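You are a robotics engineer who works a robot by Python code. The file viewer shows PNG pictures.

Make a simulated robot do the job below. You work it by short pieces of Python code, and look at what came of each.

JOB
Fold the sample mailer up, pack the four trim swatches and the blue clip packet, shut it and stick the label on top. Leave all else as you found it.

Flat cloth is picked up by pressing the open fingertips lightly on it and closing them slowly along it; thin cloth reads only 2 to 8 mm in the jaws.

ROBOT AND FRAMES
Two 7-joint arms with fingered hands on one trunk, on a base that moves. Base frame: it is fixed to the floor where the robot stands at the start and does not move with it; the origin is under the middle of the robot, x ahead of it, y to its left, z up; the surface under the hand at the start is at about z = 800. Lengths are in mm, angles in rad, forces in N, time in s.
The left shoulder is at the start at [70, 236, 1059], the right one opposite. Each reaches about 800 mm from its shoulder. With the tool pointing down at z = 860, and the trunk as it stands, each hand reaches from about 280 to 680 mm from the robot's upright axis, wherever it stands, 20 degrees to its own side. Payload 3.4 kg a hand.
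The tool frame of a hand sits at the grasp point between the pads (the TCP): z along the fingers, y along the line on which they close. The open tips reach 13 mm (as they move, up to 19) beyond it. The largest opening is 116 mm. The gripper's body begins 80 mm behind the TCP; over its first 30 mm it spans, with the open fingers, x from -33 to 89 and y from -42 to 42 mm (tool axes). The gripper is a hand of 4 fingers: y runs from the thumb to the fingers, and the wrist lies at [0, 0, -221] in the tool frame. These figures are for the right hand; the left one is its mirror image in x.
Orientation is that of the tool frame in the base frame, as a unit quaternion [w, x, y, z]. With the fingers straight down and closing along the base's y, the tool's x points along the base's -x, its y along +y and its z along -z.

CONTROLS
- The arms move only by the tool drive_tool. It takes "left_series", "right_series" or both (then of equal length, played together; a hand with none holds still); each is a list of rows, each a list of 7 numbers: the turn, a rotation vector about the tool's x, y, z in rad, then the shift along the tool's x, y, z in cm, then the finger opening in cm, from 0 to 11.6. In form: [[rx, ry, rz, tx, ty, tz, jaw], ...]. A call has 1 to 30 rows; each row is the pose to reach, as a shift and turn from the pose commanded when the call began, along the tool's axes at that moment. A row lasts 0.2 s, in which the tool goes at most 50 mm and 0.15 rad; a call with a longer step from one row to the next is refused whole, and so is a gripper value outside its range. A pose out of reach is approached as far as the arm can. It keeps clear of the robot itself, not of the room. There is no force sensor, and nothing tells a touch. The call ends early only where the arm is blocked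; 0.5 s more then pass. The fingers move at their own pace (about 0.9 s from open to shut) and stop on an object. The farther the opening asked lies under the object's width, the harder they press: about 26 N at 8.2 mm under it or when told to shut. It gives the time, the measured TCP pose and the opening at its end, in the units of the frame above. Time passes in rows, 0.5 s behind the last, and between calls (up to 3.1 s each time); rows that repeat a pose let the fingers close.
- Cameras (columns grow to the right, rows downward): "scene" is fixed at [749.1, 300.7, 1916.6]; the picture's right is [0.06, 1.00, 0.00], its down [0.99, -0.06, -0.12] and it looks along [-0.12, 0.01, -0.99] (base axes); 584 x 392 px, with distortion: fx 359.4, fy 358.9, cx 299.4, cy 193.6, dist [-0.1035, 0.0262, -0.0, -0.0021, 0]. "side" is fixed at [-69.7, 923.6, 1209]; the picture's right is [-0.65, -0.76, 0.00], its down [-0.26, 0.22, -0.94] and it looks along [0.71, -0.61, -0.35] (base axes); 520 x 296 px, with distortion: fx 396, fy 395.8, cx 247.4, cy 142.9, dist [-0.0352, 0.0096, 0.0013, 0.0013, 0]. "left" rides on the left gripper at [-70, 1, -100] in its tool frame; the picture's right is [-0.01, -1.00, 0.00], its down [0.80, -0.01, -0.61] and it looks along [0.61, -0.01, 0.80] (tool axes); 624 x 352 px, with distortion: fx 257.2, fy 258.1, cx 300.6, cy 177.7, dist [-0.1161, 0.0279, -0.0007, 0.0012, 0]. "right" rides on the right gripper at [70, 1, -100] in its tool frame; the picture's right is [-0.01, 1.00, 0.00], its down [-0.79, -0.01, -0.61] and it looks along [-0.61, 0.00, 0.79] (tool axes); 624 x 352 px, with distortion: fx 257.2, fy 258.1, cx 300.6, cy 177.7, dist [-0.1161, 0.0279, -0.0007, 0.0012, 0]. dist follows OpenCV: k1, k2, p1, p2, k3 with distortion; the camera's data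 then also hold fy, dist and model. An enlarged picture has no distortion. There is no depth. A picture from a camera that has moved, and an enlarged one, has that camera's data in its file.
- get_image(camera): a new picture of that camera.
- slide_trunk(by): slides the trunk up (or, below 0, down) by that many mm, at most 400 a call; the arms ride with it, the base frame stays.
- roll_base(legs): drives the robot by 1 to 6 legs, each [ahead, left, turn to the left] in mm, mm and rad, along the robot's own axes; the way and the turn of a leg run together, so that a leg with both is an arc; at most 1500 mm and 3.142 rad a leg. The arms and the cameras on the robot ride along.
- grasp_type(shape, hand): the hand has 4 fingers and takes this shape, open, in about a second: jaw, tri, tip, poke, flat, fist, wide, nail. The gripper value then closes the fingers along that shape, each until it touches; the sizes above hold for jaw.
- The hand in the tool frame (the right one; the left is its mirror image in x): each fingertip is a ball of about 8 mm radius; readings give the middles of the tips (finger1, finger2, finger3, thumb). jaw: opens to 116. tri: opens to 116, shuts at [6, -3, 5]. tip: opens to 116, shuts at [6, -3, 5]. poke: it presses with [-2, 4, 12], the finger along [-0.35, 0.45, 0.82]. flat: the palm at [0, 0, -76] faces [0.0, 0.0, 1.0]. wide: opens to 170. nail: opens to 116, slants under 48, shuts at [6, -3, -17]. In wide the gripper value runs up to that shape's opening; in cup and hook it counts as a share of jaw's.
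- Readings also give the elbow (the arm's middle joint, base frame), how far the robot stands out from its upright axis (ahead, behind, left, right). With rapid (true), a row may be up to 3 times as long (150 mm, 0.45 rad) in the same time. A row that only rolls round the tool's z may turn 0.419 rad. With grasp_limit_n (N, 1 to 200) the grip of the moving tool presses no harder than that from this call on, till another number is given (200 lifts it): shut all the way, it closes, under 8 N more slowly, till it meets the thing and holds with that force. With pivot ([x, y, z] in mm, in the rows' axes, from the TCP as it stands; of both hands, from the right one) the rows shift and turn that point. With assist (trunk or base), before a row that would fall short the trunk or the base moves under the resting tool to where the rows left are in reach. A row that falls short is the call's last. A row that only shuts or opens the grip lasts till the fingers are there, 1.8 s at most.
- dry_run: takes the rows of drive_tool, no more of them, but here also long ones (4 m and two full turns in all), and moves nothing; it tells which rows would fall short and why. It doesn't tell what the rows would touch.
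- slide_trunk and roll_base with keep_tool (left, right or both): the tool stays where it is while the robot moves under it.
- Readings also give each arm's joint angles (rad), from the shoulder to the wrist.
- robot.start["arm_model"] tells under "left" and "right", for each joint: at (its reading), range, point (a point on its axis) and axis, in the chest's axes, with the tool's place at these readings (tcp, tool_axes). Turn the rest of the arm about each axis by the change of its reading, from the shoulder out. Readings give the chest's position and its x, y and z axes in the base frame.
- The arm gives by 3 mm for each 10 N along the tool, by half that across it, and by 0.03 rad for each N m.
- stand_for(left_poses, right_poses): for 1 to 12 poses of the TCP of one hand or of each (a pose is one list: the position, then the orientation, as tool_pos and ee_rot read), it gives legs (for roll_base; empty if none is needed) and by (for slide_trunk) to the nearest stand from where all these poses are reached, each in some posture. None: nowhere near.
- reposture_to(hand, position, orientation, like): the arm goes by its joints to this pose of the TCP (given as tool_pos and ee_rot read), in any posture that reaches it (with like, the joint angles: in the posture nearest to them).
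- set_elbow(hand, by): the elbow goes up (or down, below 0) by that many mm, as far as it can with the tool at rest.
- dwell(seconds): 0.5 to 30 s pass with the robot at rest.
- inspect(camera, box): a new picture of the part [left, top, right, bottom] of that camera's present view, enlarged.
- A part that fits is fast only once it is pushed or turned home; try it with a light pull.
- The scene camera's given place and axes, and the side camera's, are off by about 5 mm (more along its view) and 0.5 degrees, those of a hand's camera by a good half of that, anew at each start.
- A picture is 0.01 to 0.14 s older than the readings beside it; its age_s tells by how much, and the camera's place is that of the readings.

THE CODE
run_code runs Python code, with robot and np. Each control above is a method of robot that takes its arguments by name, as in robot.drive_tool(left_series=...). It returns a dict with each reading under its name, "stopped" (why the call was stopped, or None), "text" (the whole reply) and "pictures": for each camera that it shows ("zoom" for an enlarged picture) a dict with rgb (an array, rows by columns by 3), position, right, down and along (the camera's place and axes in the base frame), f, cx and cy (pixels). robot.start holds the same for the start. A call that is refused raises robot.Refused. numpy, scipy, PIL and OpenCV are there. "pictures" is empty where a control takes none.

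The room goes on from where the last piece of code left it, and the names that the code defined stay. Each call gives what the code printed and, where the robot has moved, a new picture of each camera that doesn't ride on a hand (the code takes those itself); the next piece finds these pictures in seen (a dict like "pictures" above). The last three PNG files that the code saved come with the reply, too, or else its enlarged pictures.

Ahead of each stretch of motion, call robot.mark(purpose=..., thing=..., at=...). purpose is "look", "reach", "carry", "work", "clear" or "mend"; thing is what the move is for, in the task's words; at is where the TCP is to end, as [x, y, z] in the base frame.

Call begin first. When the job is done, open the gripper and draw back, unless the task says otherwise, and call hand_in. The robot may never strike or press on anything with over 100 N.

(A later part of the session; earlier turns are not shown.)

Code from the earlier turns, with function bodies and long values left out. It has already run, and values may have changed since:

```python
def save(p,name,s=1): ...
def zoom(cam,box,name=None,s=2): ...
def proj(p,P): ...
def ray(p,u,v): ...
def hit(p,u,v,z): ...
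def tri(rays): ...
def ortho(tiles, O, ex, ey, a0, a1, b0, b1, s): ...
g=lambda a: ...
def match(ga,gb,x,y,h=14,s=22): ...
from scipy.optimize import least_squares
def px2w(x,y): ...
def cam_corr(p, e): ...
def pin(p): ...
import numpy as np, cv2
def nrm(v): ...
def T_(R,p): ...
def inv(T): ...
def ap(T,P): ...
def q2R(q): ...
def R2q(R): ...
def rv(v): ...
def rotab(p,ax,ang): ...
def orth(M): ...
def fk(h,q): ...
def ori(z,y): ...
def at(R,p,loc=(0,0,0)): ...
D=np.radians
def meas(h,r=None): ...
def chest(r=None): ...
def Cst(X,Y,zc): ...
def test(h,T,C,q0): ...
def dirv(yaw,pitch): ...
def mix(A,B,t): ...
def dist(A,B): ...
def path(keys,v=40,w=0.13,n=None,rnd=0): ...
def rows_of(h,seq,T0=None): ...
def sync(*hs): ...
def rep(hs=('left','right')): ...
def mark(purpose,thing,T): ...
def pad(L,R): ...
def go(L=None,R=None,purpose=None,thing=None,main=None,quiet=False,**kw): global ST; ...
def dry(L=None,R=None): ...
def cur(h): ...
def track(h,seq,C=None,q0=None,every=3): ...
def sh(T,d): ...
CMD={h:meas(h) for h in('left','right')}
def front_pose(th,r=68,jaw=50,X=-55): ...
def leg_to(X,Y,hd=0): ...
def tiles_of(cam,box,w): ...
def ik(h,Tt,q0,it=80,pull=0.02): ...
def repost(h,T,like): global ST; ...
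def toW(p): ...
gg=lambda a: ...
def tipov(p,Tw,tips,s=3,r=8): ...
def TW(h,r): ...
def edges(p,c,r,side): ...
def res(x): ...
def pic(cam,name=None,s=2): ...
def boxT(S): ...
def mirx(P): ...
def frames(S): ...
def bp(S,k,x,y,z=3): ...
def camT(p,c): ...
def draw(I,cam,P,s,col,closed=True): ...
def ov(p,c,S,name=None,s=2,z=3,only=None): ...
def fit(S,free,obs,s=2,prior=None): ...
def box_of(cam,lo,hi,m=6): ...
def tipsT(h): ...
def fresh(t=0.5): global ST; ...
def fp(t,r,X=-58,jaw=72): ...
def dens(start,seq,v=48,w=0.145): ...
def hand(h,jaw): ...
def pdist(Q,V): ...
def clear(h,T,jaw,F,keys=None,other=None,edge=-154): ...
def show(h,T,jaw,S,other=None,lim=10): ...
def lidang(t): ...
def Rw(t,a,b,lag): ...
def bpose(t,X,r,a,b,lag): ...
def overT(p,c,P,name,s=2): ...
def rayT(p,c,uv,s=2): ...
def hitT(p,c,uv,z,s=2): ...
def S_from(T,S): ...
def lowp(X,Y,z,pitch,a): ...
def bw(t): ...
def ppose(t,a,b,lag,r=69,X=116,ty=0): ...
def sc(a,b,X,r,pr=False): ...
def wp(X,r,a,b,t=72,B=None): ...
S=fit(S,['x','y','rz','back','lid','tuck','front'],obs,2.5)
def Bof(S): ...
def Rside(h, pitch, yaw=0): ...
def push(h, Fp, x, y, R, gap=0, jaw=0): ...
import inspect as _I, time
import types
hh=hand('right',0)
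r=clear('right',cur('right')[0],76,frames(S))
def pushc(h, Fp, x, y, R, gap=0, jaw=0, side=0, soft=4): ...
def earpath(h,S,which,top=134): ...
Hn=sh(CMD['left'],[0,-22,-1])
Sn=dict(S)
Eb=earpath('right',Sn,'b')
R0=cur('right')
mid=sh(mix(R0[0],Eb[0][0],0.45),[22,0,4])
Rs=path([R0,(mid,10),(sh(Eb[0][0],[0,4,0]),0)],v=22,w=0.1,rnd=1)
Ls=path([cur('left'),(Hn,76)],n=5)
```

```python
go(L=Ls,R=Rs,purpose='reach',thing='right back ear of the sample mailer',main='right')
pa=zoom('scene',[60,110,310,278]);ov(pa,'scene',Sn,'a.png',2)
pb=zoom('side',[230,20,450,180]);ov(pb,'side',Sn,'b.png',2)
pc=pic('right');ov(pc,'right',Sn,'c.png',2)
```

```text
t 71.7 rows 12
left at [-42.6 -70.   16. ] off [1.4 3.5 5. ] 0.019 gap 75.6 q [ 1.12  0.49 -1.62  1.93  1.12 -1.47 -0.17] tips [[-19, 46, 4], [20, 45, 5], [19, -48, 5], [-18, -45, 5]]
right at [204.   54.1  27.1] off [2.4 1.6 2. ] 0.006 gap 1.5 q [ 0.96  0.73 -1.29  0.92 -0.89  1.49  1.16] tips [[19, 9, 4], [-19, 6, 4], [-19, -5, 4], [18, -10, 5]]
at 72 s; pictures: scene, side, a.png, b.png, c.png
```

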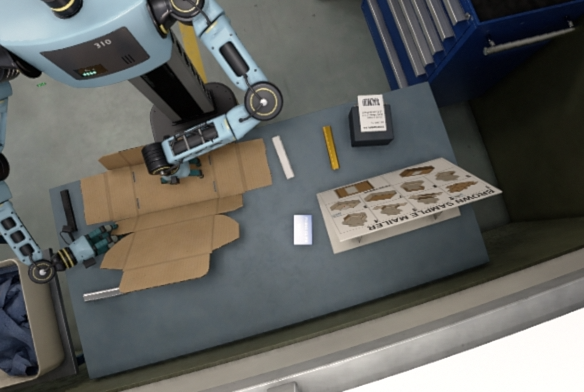

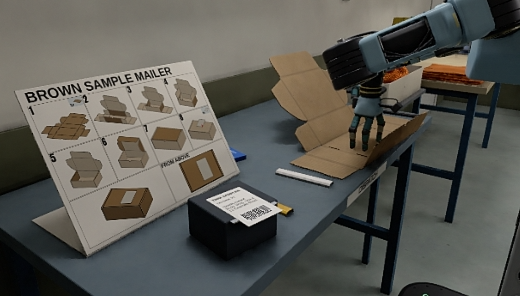

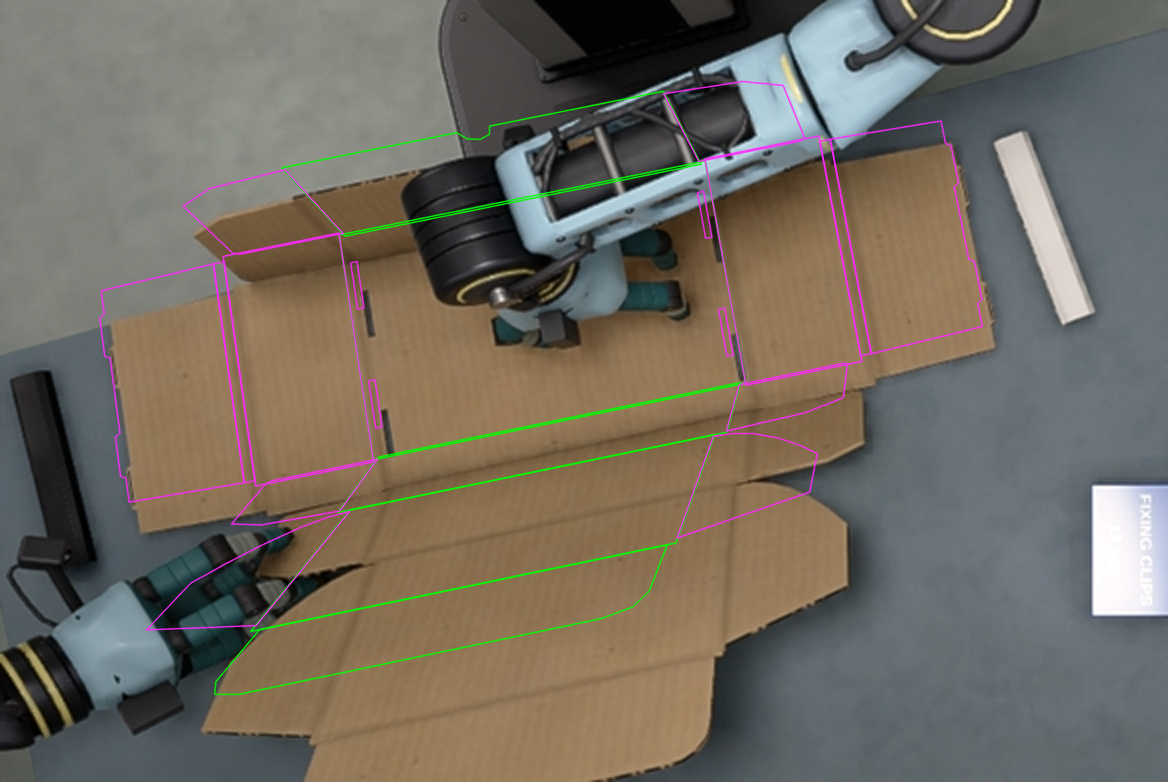

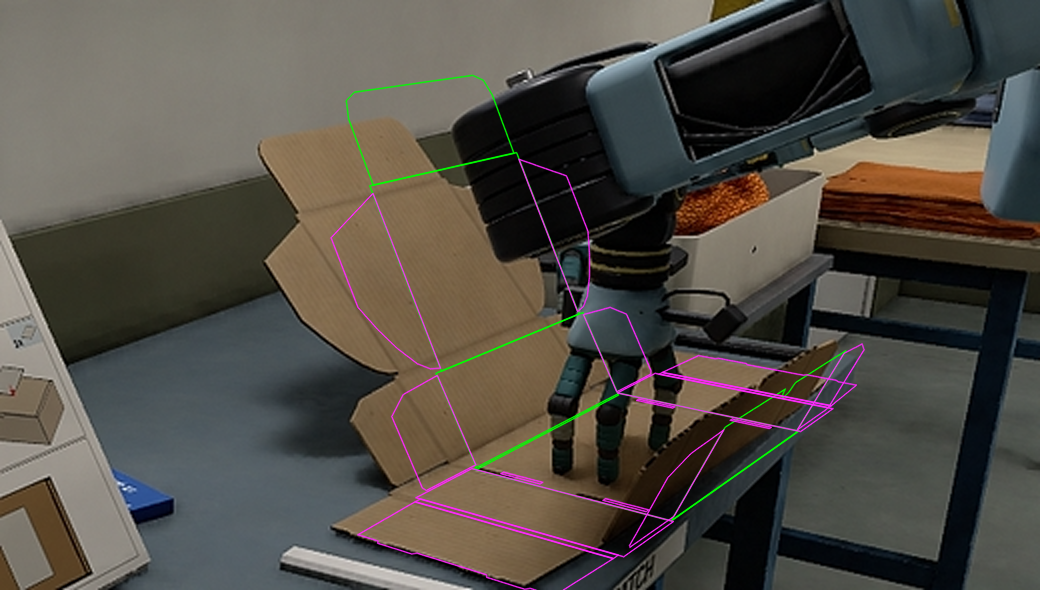

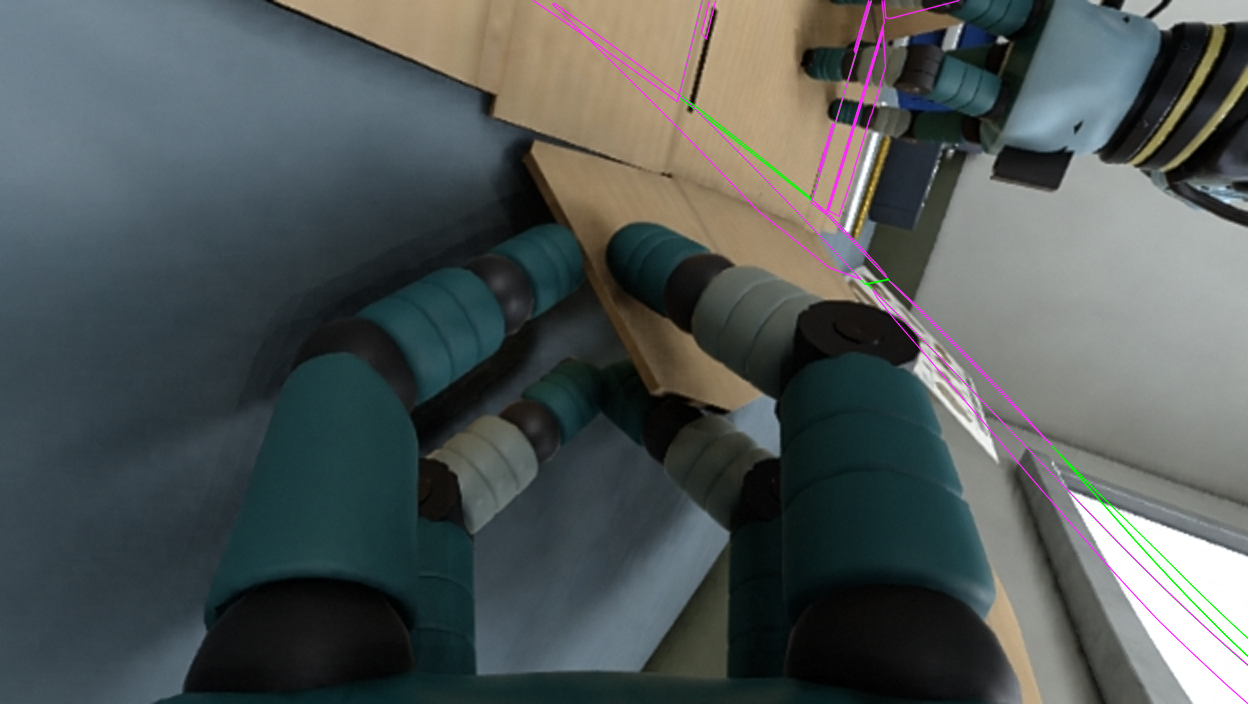

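```python
import dis,io
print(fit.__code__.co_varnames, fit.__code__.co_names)
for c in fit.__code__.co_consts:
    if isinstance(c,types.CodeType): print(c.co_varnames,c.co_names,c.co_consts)
def fit2(S,free,obs,s=2,pr=True):
    # obs: (picture, camera name, panel, flat x, flat y, face z, (u,v) in the saved picture)
    cams={id(o[0]):camT(o[0],o[1]) for o in obs}
    def r(x):
        Sx=dict(S);Sx.update(dict(zip(free,x)));F=frames(Sx);e=[]
        for p,c,k,fx,fy,fz,uv in obs:
            P=ap(F[k],[fx,fy,fz]);o,d=rayT(p,c,uv,s);v=P-o;e+=list(np.cross(v,d))
        return np.r_[e,0.003*(x-x0)]
    x0=np.array([float(S.get(k,0)) for k in free]);so=least_squares(r,x0)
    Sx=dict(S);Sx.update({k:round(float(v),1) for k,v in zip(free,so.x)})
    if pr: print({k:Sx[k] for k in free},'err',np.linalg.norm(so.fun[:3*len(obs)].reshape(-1,3),axis=1).round(1))
    return Sx
print(rayT(pa,'scene',(365,291),2))
```

```text
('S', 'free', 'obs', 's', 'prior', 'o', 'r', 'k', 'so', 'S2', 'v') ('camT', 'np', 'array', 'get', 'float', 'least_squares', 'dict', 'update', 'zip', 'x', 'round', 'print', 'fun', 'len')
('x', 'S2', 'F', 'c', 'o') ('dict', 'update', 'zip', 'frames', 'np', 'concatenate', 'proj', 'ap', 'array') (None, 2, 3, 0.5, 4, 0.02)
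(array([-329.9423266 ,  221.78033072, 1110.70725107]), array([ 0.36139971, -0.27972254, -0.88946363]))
at 72 s; pictures: none, as the robot has not moved
```

```python
obs=[(pa,'scene','base',124.2,-60,3,(365,291)),(pa,'scene','base',124.2,-26,3,(371,335)),(pa,'scene','base',124.2,26,3,(385,410)),(pa,'scene','base',124.2,60,3,(392,455)),
(pa,'scene','base',-124.2,60,3,(741,380)),(pa,'scene','iL',-301.5,-76,3,(948,145)),(pa,'scene','iL',-301.5,76,3,(995,347)),(pa,'scene','iR',301.5,-76,3,(110,323)),(pa,'scene','iR',301.5,76,3,(141,533)),
(pa,'scene','dR',193.5,291,3,(204,732)),(pa,'scene','dL',-193.5,291,3,(848,587)),(pa,'scene','dL',-193.5,234,3,(847,523)),(pa,'scene','ebL',-204.5,147,3,(864,444)),(pa,'scene','efR',204.5,-147,3,(196,237)),
(pb,'side','dL',-193.5,291,3,(264,261)),(pb,'side','ebL',-204.5,147,3,(352,417))]
S1=fit2(S,['x','y','rz','front','back','lid'],obs)
ov(pa,'scene',S1,'a.png',2);ov(pc,'right',S1,'c.png',2)
Bi=inv(Bof(S1));print('right tips in ear frame',ap(inv(frames(S1)['ebR']),tipsT('right')).round(1))
```

```text
{'x': 0.6, 'y': -58.7, 'rz': -3.8, 'front': 68.8, 'back': 46.4, 'lid': 1.7} err [0.5 1.8 0.9 1.3 1.1 2.7 1.2 0.8 1.  2.2 0.3 2.2 2.2 1.6 2.1 2.5]
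right tips in ear frame [[195.3 120.1   5.1]
 [181.5 142.7 -22.1]
 [187.8 138.4 -30.2]
 [203.9 111.8  -8.9]]
at 72 s; pictures: a.png, c.png
```

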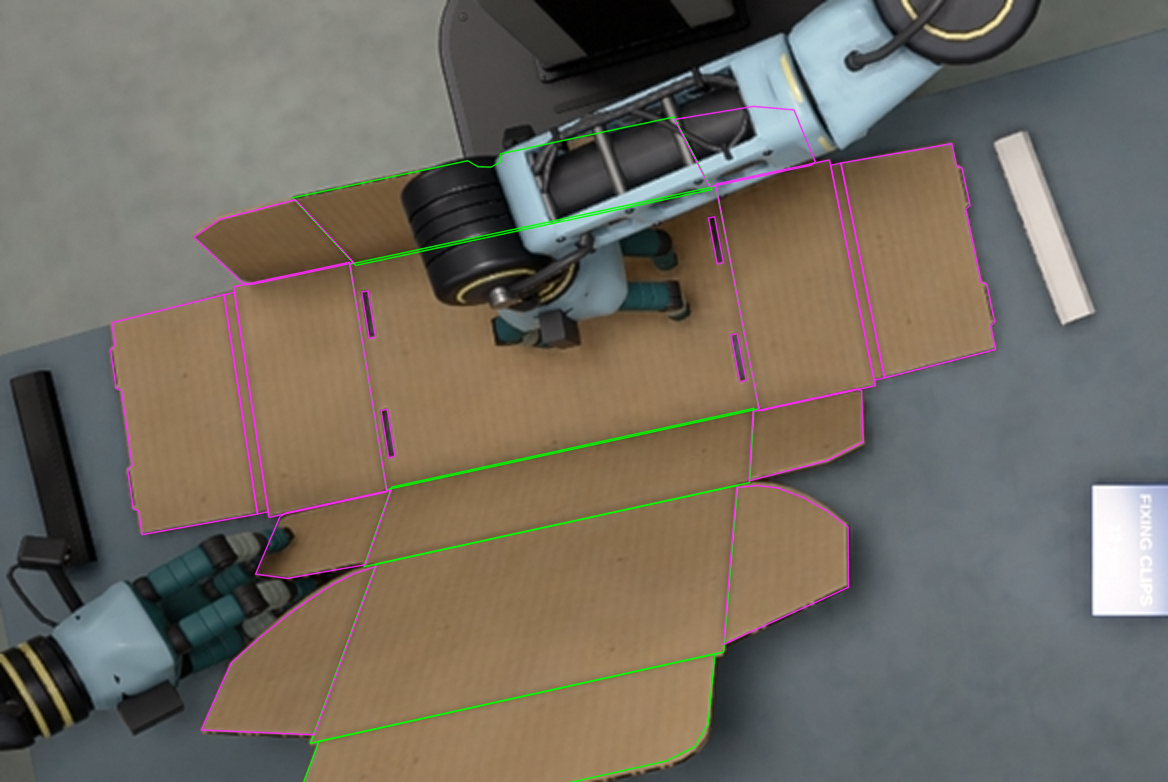

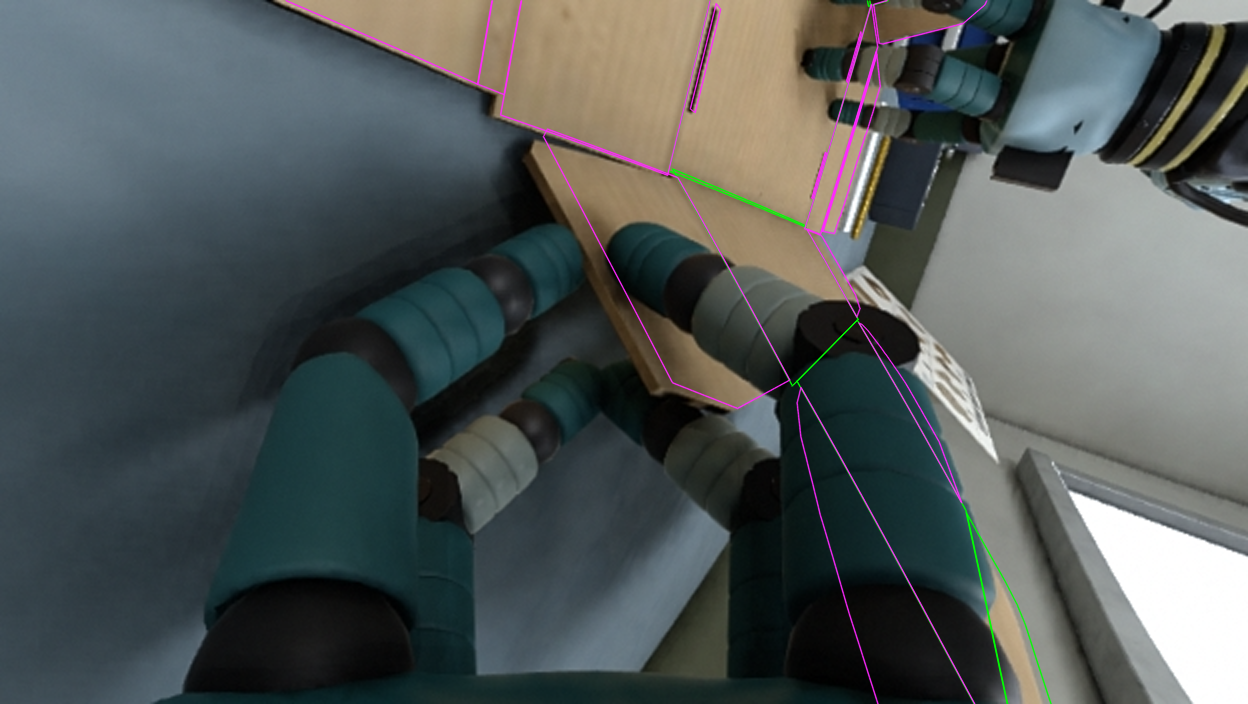

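```python
R0=cur('right');L0=cur('left')
P1=sh(R0[0],[-5,-33,6]);zt=R0[0][:3,2]
P2=sh(P1,-24*zt+[0,4,-3]);P3=sh(P2,[0,24,-8])
Tw_=rotab([-110,-10,0],[0,0,1],D(-4.2)) if False else None
c_,s_=np.cos(D(-4.2)),np.sin(D(-4.2));piv=np.array([-110,-10.])
xy=piv+np.array([[c_,-s_],[s_,c_]])@(np.array([S1['x'],S1['y']])-piv)
S2=dict(S1,x=xy[0],y=xy[1],rz=S1['rz']-4.2,back=59)
print(S2)
for T,j in((P1,0),(P2,18),(P3,0)):
    print(T[:3,3].round(0),ap(inv(frames(S2)['ebR']),ap(T,np.array([[19,j/2+8,5],[19,-j/2-8,5]]))).round(0).tolist());show('right',T,j,S2,lim=10)
print(earpath('right',S2,'b')[0][0][:3,3].round(0))
```

```text
{'x': np.float64(-3.263719019090601), 'y': np.float64(-66.66935964314717), 'rz': -8.0, 'front': 68.8, 'back': 59, 'lid': 1.7, 'tuck': 0.8}
[197.  20.  31.] [[187.0, 116.0, 9.0], [195.0, 107.0, -1.0]]
[215.  30.  42.] [[200.0, 137.0, 9.0], [217.0, 117.0, -13.0]]
[215.  54.  34.] [[201.0, 137.0, -21.0], [209.0, 128.0, -31.0]]
[202.  49.  25.]
at 72 s; pictures: none, as the robot has not moved
```

```python
Lm=sh(L0[0],[1.4,2.5,0]);Lup=sh(Lm,[0,0,8.5]);Ldn=sh(Lm,[0,0,-2])
P2=sh(P1,[32,5,5]);P3=sh(P2,[-4,28,-8])
Rs=[(mix(R0[0],P1,t),0) for t in(0.0,0.2,0.45,0.7,0.9,1.0)]+[(P1,12),(sh(P1,[8,1,1]),18),(sh(P1,[22,3,3]),18),(sh(P2,[0,3,-1]),12),(sh(P2,[0,15,-4]),4),(P3,0)]
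Ls=[(Lup,76)]*5+[(mix(Lup,Ldn,.5),76),(Ldn,76)]
for T,j in Rs[6:]: show('right',T,j,S2,lim=8)
go(L=Ls,R=Rs,purpose='mend',thing='right back ear of the sample mailer',main='right')
pa=zoom('scene',[60,110,310,278]);ov(pa,'scene',S2,'a.png',2)
pb=zoom('side',[230,20,450,180]);ov(pb,'side',S2,'b.png',2)
pc=pic('right');ov(pc,'right',S2,'c.png',2)
```

```text
t 75.5 rows 12
left at [-40.9 -69.2  15.1] off [1.8 1.8 6.1] 0.018 gap 76.0 q [ 1.11  0.48 -1.61  1.92  1.12 -1.47 -0.17] tips [[-19, 46, 4], [20, 46, 5], [20, -47, 4], [-18, -45, 5]]
right at [224.9  50.9  28.5] off [ 0.3 -1.6  0.4] 0.007 gap 0.0 q [ 0.96  0.75 -1.28  0.88 -0.89  1.53  1.13] tips [[19, 6, 4], [-19, 5, 4], [-19, -4, 4], [20, -4, 3]]
at 75 s; pictures: scene, side, a.png, b.png, c.png
```

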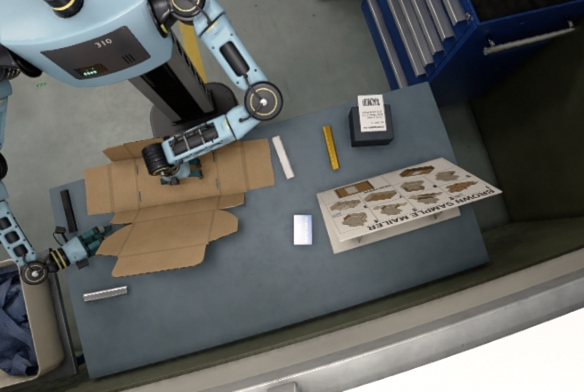

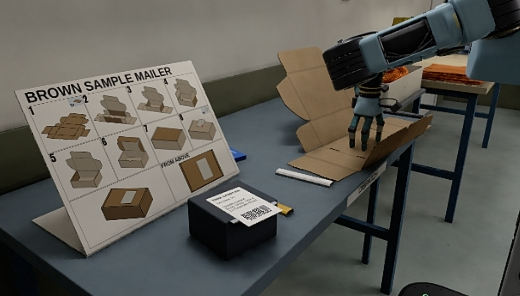

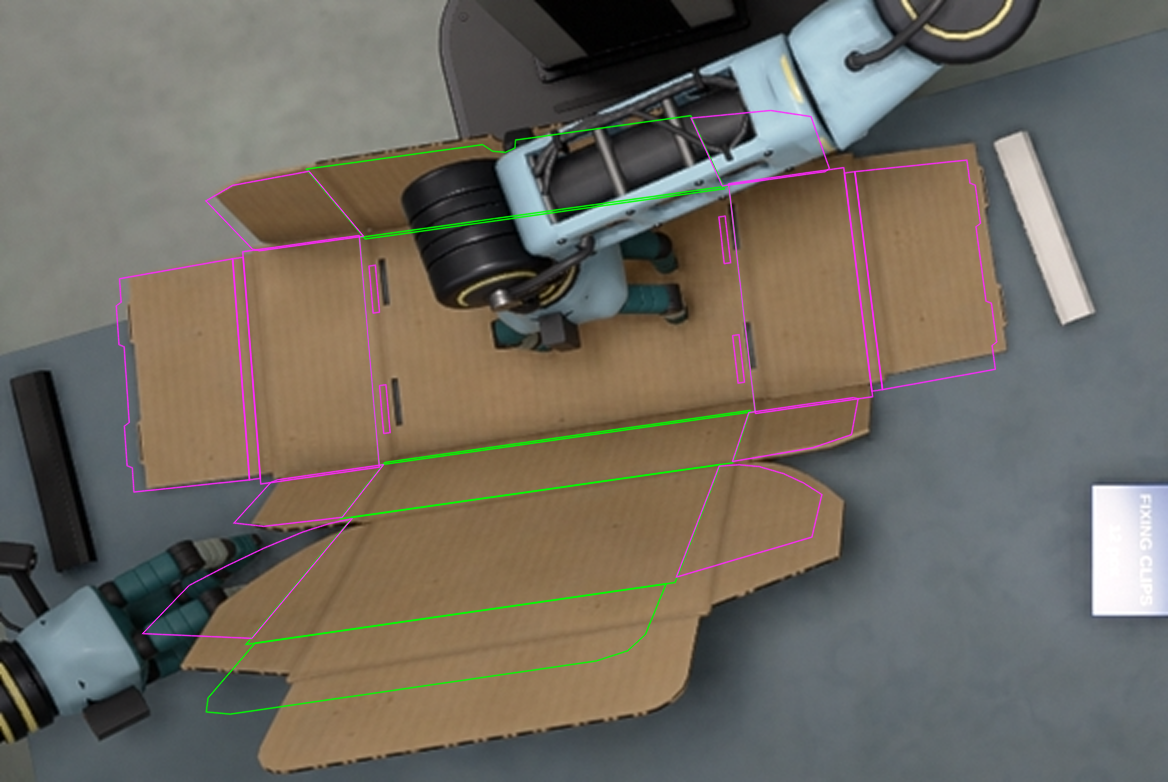

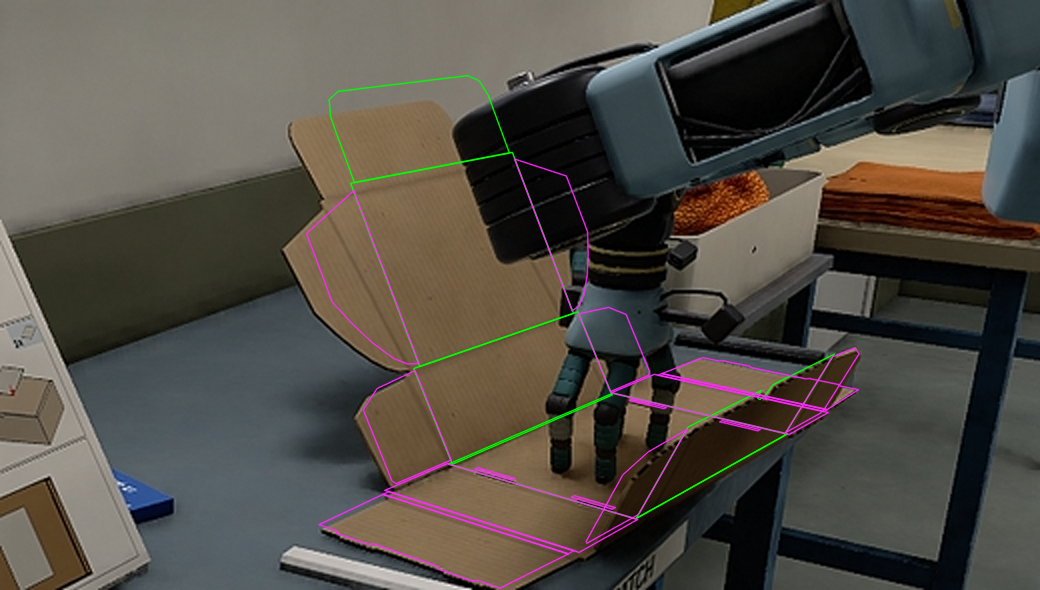

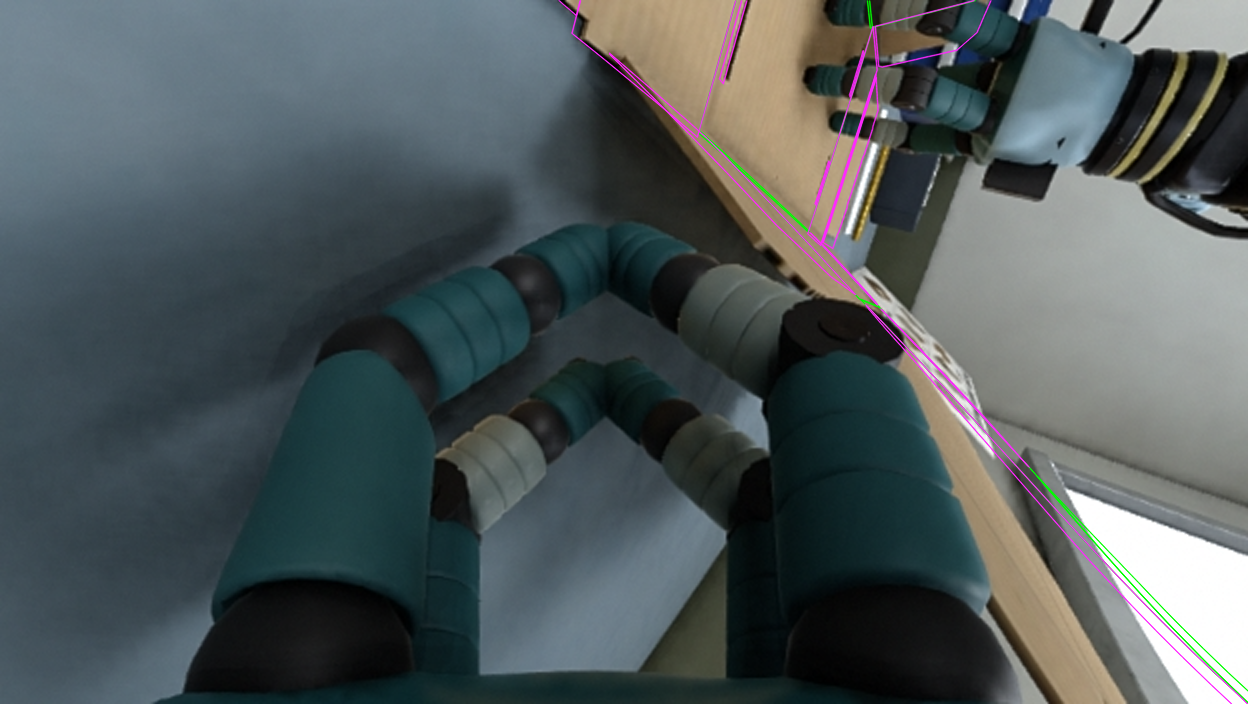

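```python
obs=[(pa,'scene','base',124.2,-60,3,(382,259)),(pa,'scene','base',124.2,-26,3,(386,305)),(pa,'scene','base',124.2,26,3,(394,379)),(pa,'scene','base',124.2,60,3,(399,425)),
(pa,'scene','base',-124.2,60,3,(753,368)),(pa,'scene','iL',-301.5,-76,3,(973,144)),(pa,'scene','iL',-301.5,76,3,(1006,350)),(pa,'scene','iR',301.5,76,3,(147,487)),
(pa,'scene','dR',193.5,291,3,(182,668)),(pa,'scene','dL',-193.5,291,3,(839,557)),(pa,'scene','dL',-193.5,234,3,(843,501)),(pa,'scene','ebL',-204.5,147,3,(869,432)),(pa,'scene','efR',204.5,-147,3,(213,197)),
(pb,'side','dL',-193.5,291,3,(284,249)),(pb,'side','ebL',-204.5,147,3,(355,413))]
S1=fit2(S2,['x','y','rz','front','back','lid'],obs)
pa=zoom('scene',[60,110,310,278]);ov(pa,'scene',S1,'a.png',2)
pb=zoom('side',[230,20,450,180]);ov(pb,'side',S1,'b.png',2)
pc=pic('right');ov(pc,'right',S1,'c.png',2)
```

```text
{'x': -12.1, 'y': -71.1, 'rz': -7.0, 'front': 69.4, 'back': 51.7, 'lid': 1.7} err [0.4 0.7 0.6 0.6 1.  0.6 1.1 1.6 2.6 0.2 1.9 2.3 0.9 2.  4.6]
at 75 s; pictures: a.png, b.png, c.png
```

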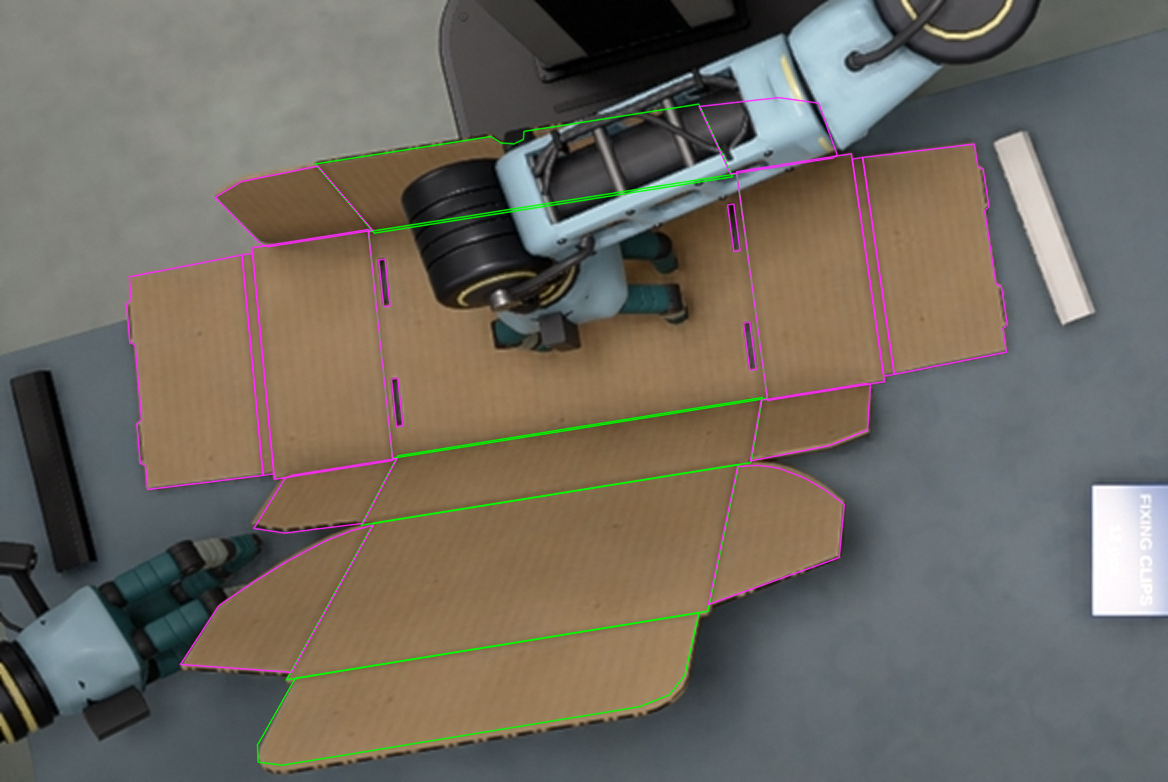

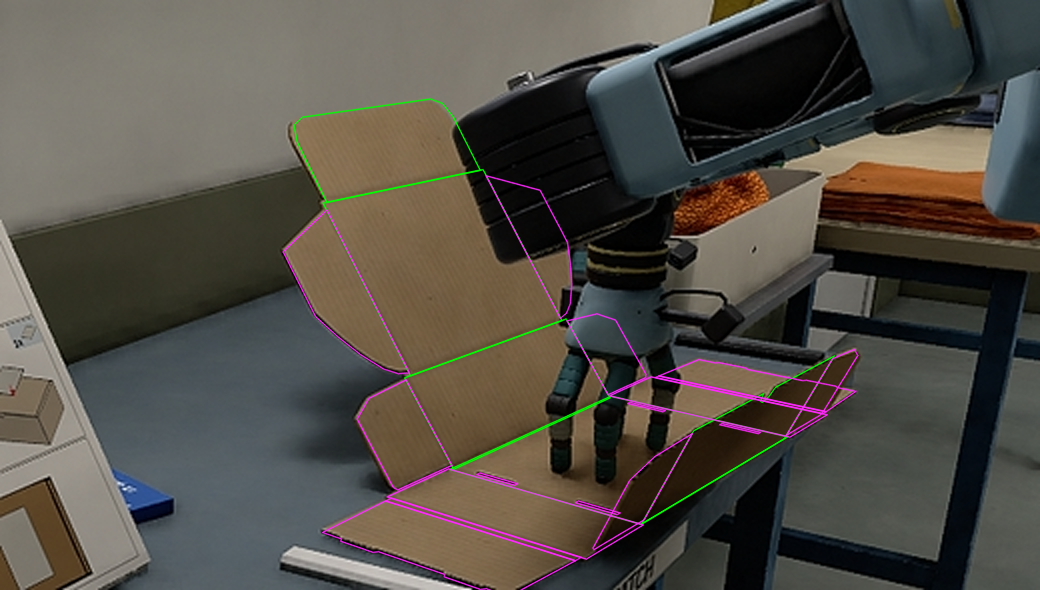

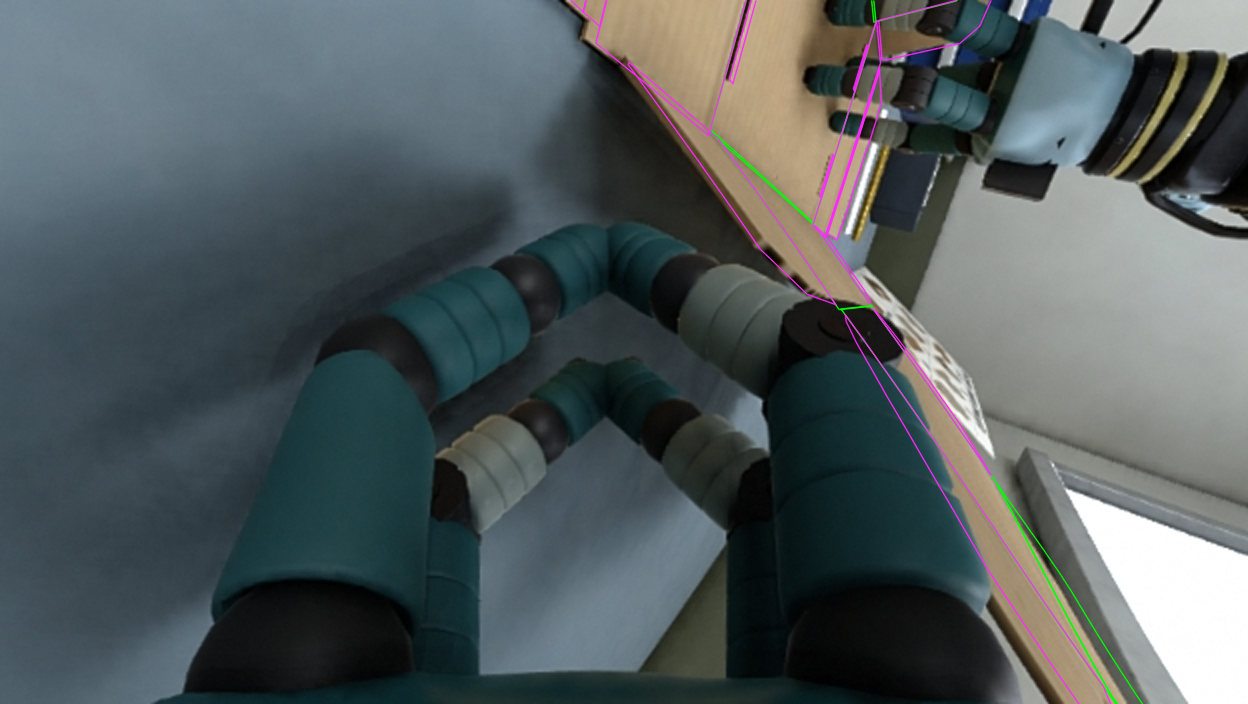

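```python
S=dict(S1)
def earpath(h,S,which,top=134,rest=None):
    m=1 if h=='right' else -1;sd='R' if m>0 else 'L';sy=1 if which=='b' else -1;wall='back' if sy>0 else 'front';out=[]
    rest=S[wall] if rest is None else rest
    for ph,gap,dw,s0,hy,pit,yw in((0,9,None,62,44,34,24),(4,0,0,58,44,35,24),(20,0,10,56,43,38,20),(38,0,10,54,41,42,15),(56,0,7,53,39,46,9),(74,0,3,52,36,49,4),(92,0,0,52,33,52,0),(108,0,-4,52,31,54,0),(122,0,-8,52,30,55,0),(top,0,-11,52,30,55,0)):
        Sx=dict(S);Sx[wall]=S[wall] if dw is None else min(rest+dw,90);Sx['e'+which+sd]=ph
        out.append((pushc(h,frames(Sx)['e'+which+sd],m*(127.5+s0),sy*(81.5+hy),Bof(S)[:3,:3]@Rside(h,pit,-sy*yw),gap),Sx))
    return out
Eb=earpath('right',S,'b',rest=57);Ef=earpath('right',S,'f')
Lo=('left',CMD['left'],76)
for w,E in(('b',Eb),('f',Ef)):
    for T,Sx in E:
        print('\n',w,Sx['e'+w+'R'],T[:3,3].round(0),end=' ');show('right',T,0,Sx,other=Lo,lim=8)
B=Bof(S)
def RB(h,p,y,xyz): return T_(B[:3,:3]@Rside(h,p,y),ap(B,xyz))
tr=[RB('right',50,4,[175,10,56]),RB('right',42,14,[228,-70,52]),RB('right',36,22,[232,-128,42]),RB('right',34,24,[205,-152,36])]
Rs=path([cur('right')]+[(T,0) for T,_ in Eb],v=16,w=0.12)+[(Eb[-1][0],0)]
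Rt=path([(Eb[-1][0],0)]+[(T,0) for T in tr]+[(Ef[0][0],0)],v=42,w=0.13,rnd=1)
Rf=path([(T,0) for T,_ in Ef],v=17,w=0.12)
Sx=dict(S,ebR=69)
for T,j in Rt: print('\n t',T[:3,3].round(0),end=' ');show('right',T,0,Sx,other=Lo,lim=10)
print(len(Rs),len(Rt),len(Rf))
dry(R=(Rs+Rt+Rf)[::2])
```

```text
b 0 [193.  49.  21.] 
 b 4 [188.  36.  32.] 
 b 20 [185.  15.  43.] 
 b 38 [177.   1.  47.] 
 b 56 [168.  -9.  52.] 
 b 74 [155. -19.  55.] 
 b 92 [138. -36.  57.] 
 b 108 [122. -45.  58.] 
 b 122 [109. -40.  57.] 
 b 134 [ 99. -33.  56.] 
 f 0 [ 159. -228.   34.] 
 f 4 [ 157. -216.   38.] 
 f 20 [ 159. -193.   44.] 
 f 38 [ 156. -177.   45.] 
 f 56 [ 149. -164.   47.] 
 f 74 [ 139. -152.   49.] 
 f 92 [ 126. -130.   50.] 
 f 108 [ 113. -117.   51.] 
 f 122 [ 100. -119.   52.] 
 f 134 [  88. -124.   52.] 
 t [128. -55.  56.] 
 t [154. -81.  56.] 
 t [ 176. -110.   55.] 
 t [ 192. -143.   53.] 
 t [ 201. -177.   50.] 
 t [ 199. -210.   44.] 
 t [ 183. -232.   39.] 
 t [ 159. -228.   34.] 14 8 10
every row is in reach
right fingertips at the last pose, as now bent (base frame): [[491.0, -191.0, 853.0], [529.0, -188.0, 853.0], [529.0, -195.0, 847.0], [492.0, -199.0, 848.0]]
at 75 s; pictures: scene, side
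```

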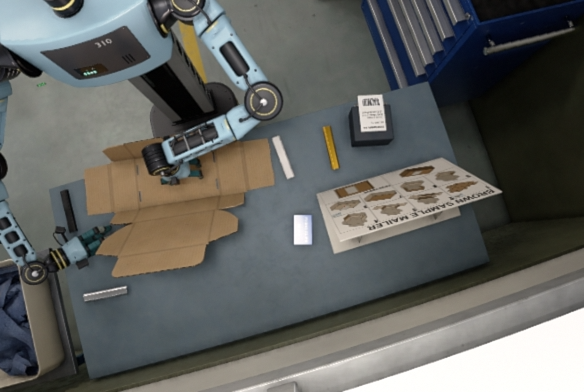

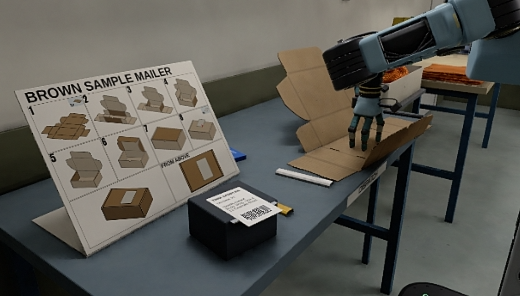

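```python
go(R=Rs,purpose='work',thing='right back ear of the sample mailer')
Sx=Eb[-1][1]
pa=zoom('scene',[60,110,310,278]);ov(pa,'scene',Sx,'a.png',2)
pb=zoom('side',[230,20,450,180]);ov(pb,'side',Sx,'b.png',2)
pc=pic('right');ov(pc,'right',Sx,'c.png',2)
```

```text
t 79.7 rows 14
left at [-42.1 -67.9  13.3] off [0.5 3.2 4.3] 0.027 gap 77.2 q [ 1.12  0.47 -1.61  1.9   1.13 -1.49 -0.17] tips [[-18, 44, 4], [19, 53, 4], [19, -47, 5], [-18, -45, 5]]
right at [102.2 -32.2  55.2] off [ 3.5  0.5 -0.4] 0.005 gap 0.0 q [ 1.02  1.1  -1.49  2.09 -1.67  0.8   2.56] tips [[19, 5, 4], [-19, 4, 4], [-19, -5, 4], [20, -4, 3]]
at 80 s; pictures: scene, side, a.png, b.png, c.png
```

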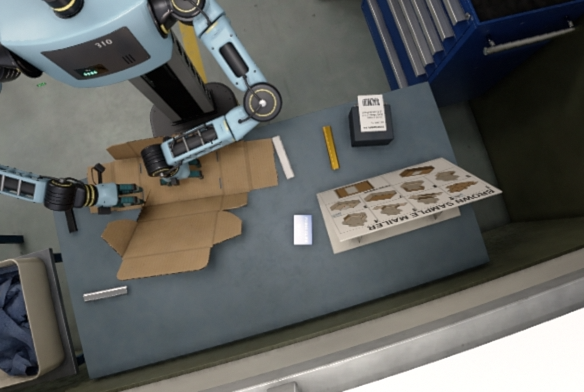

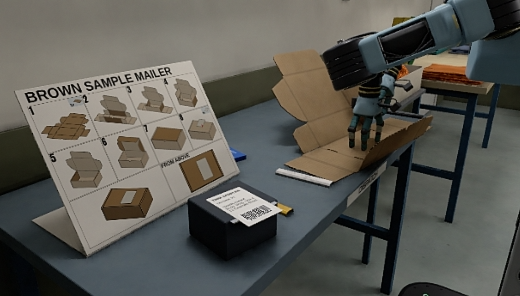

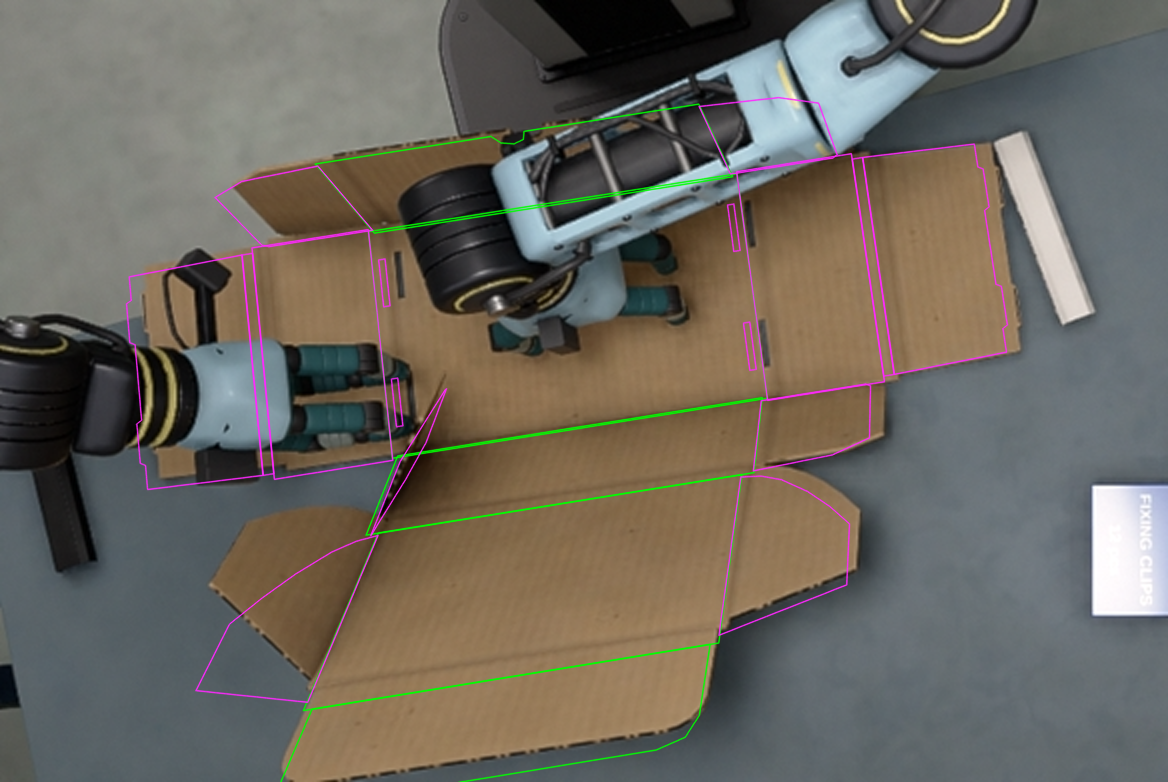

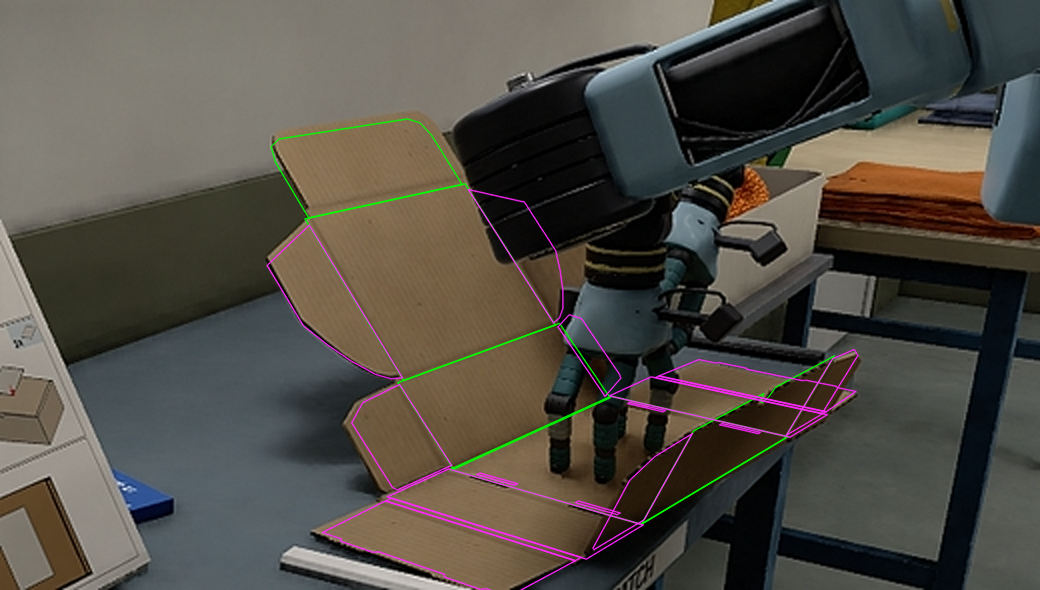

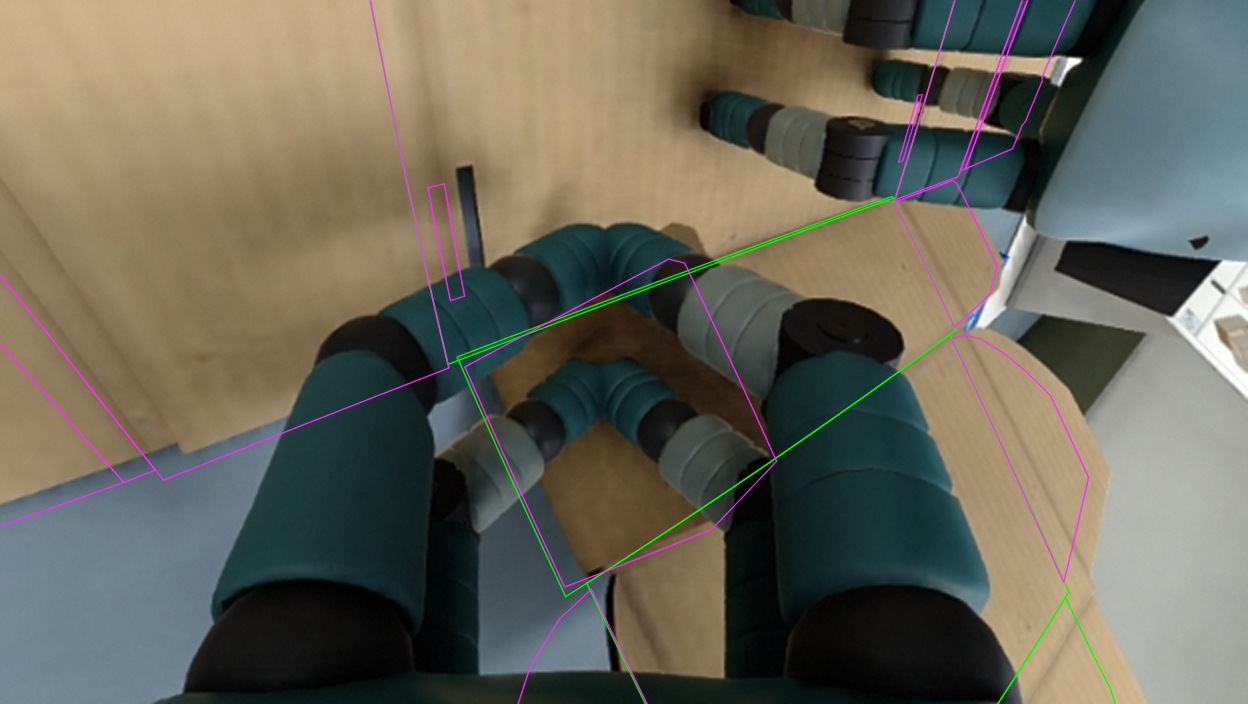

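```python
obs=[(pa,'scene','base',124.2,-60,3,(398,252)),(pa,'scene','base',124.2,-26,3,(402,297)),(pa,'scene','base',-124.2,26,3,(762,320)),
(pa,'scene','base',-124.2,60,3,(768,366)),(pa,'scene','iL',-301.5,-76,3,(991,143)),(pa,'scene','iL',-301.5,76,3,(1020,351)),(pa,'scene','iR',301.5,76,3,(160,478)),
(pa,'scene','dR',193.5,291,3,(209,585)),(pa,'scene','dR',193.5,234,3,(245,521)),(pa,'scene','dL',-193.5,291,3,(856,569)),(pa,'scene','dL',-193.5,234,3,(860,511)),(pa,'scene','ebL',-204.5,147,3,(883,435)),(pa,'scene','efR',204.5,-147,3,(232,187)),
(pb,'side','dL',-193.5,291,3,(269,258)),(pb,'side','ebL',-204.5,147,3,(346,422)),(pc,'right','base',124.2,26,3,(464,167)),(pc,'right','oR',214,83,3,(183,453)),(pa,'scene','ebR',204.5,88,1.5,(443,376)),(pc,'right','ebR',204.5,88,0,(682,222))]
S1=fit2(Sx,['x','y','rz','front','back','lid','dR','ebR'],obs)
ov(pa,'scene',S1,'a.png',2);ov(pc,'right',S1,'c.png',2)
print(ap(inv(frames(S1)['ebR']),tipsT('right')).round(1))
pz=zoom('scene',[120,160,200,240],'b.png',2)
```

```text
{'x': -22.7, 'y': -71.6, 'rz': -7.8, 'front': 68.8, 'back': 49.1, 'lid': 1.8, 'dR': 51.7, 'ebR': 125.8} err [0.7 1.3 1.2 1.5 1.  1.2 0.5 1.3 1.3 0.6 0.8 2.2 0.1 0.7 0.5 1.8 2.  3.2 3.9]
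[[192.1  92.9 -26.2]
 [168.3 117.1  -9.7]
 [161.2 113.4 -13.4]
 [184.8  88.8 -31.5]]
at 80 s; pictures: a.png, c.png, b.png
```

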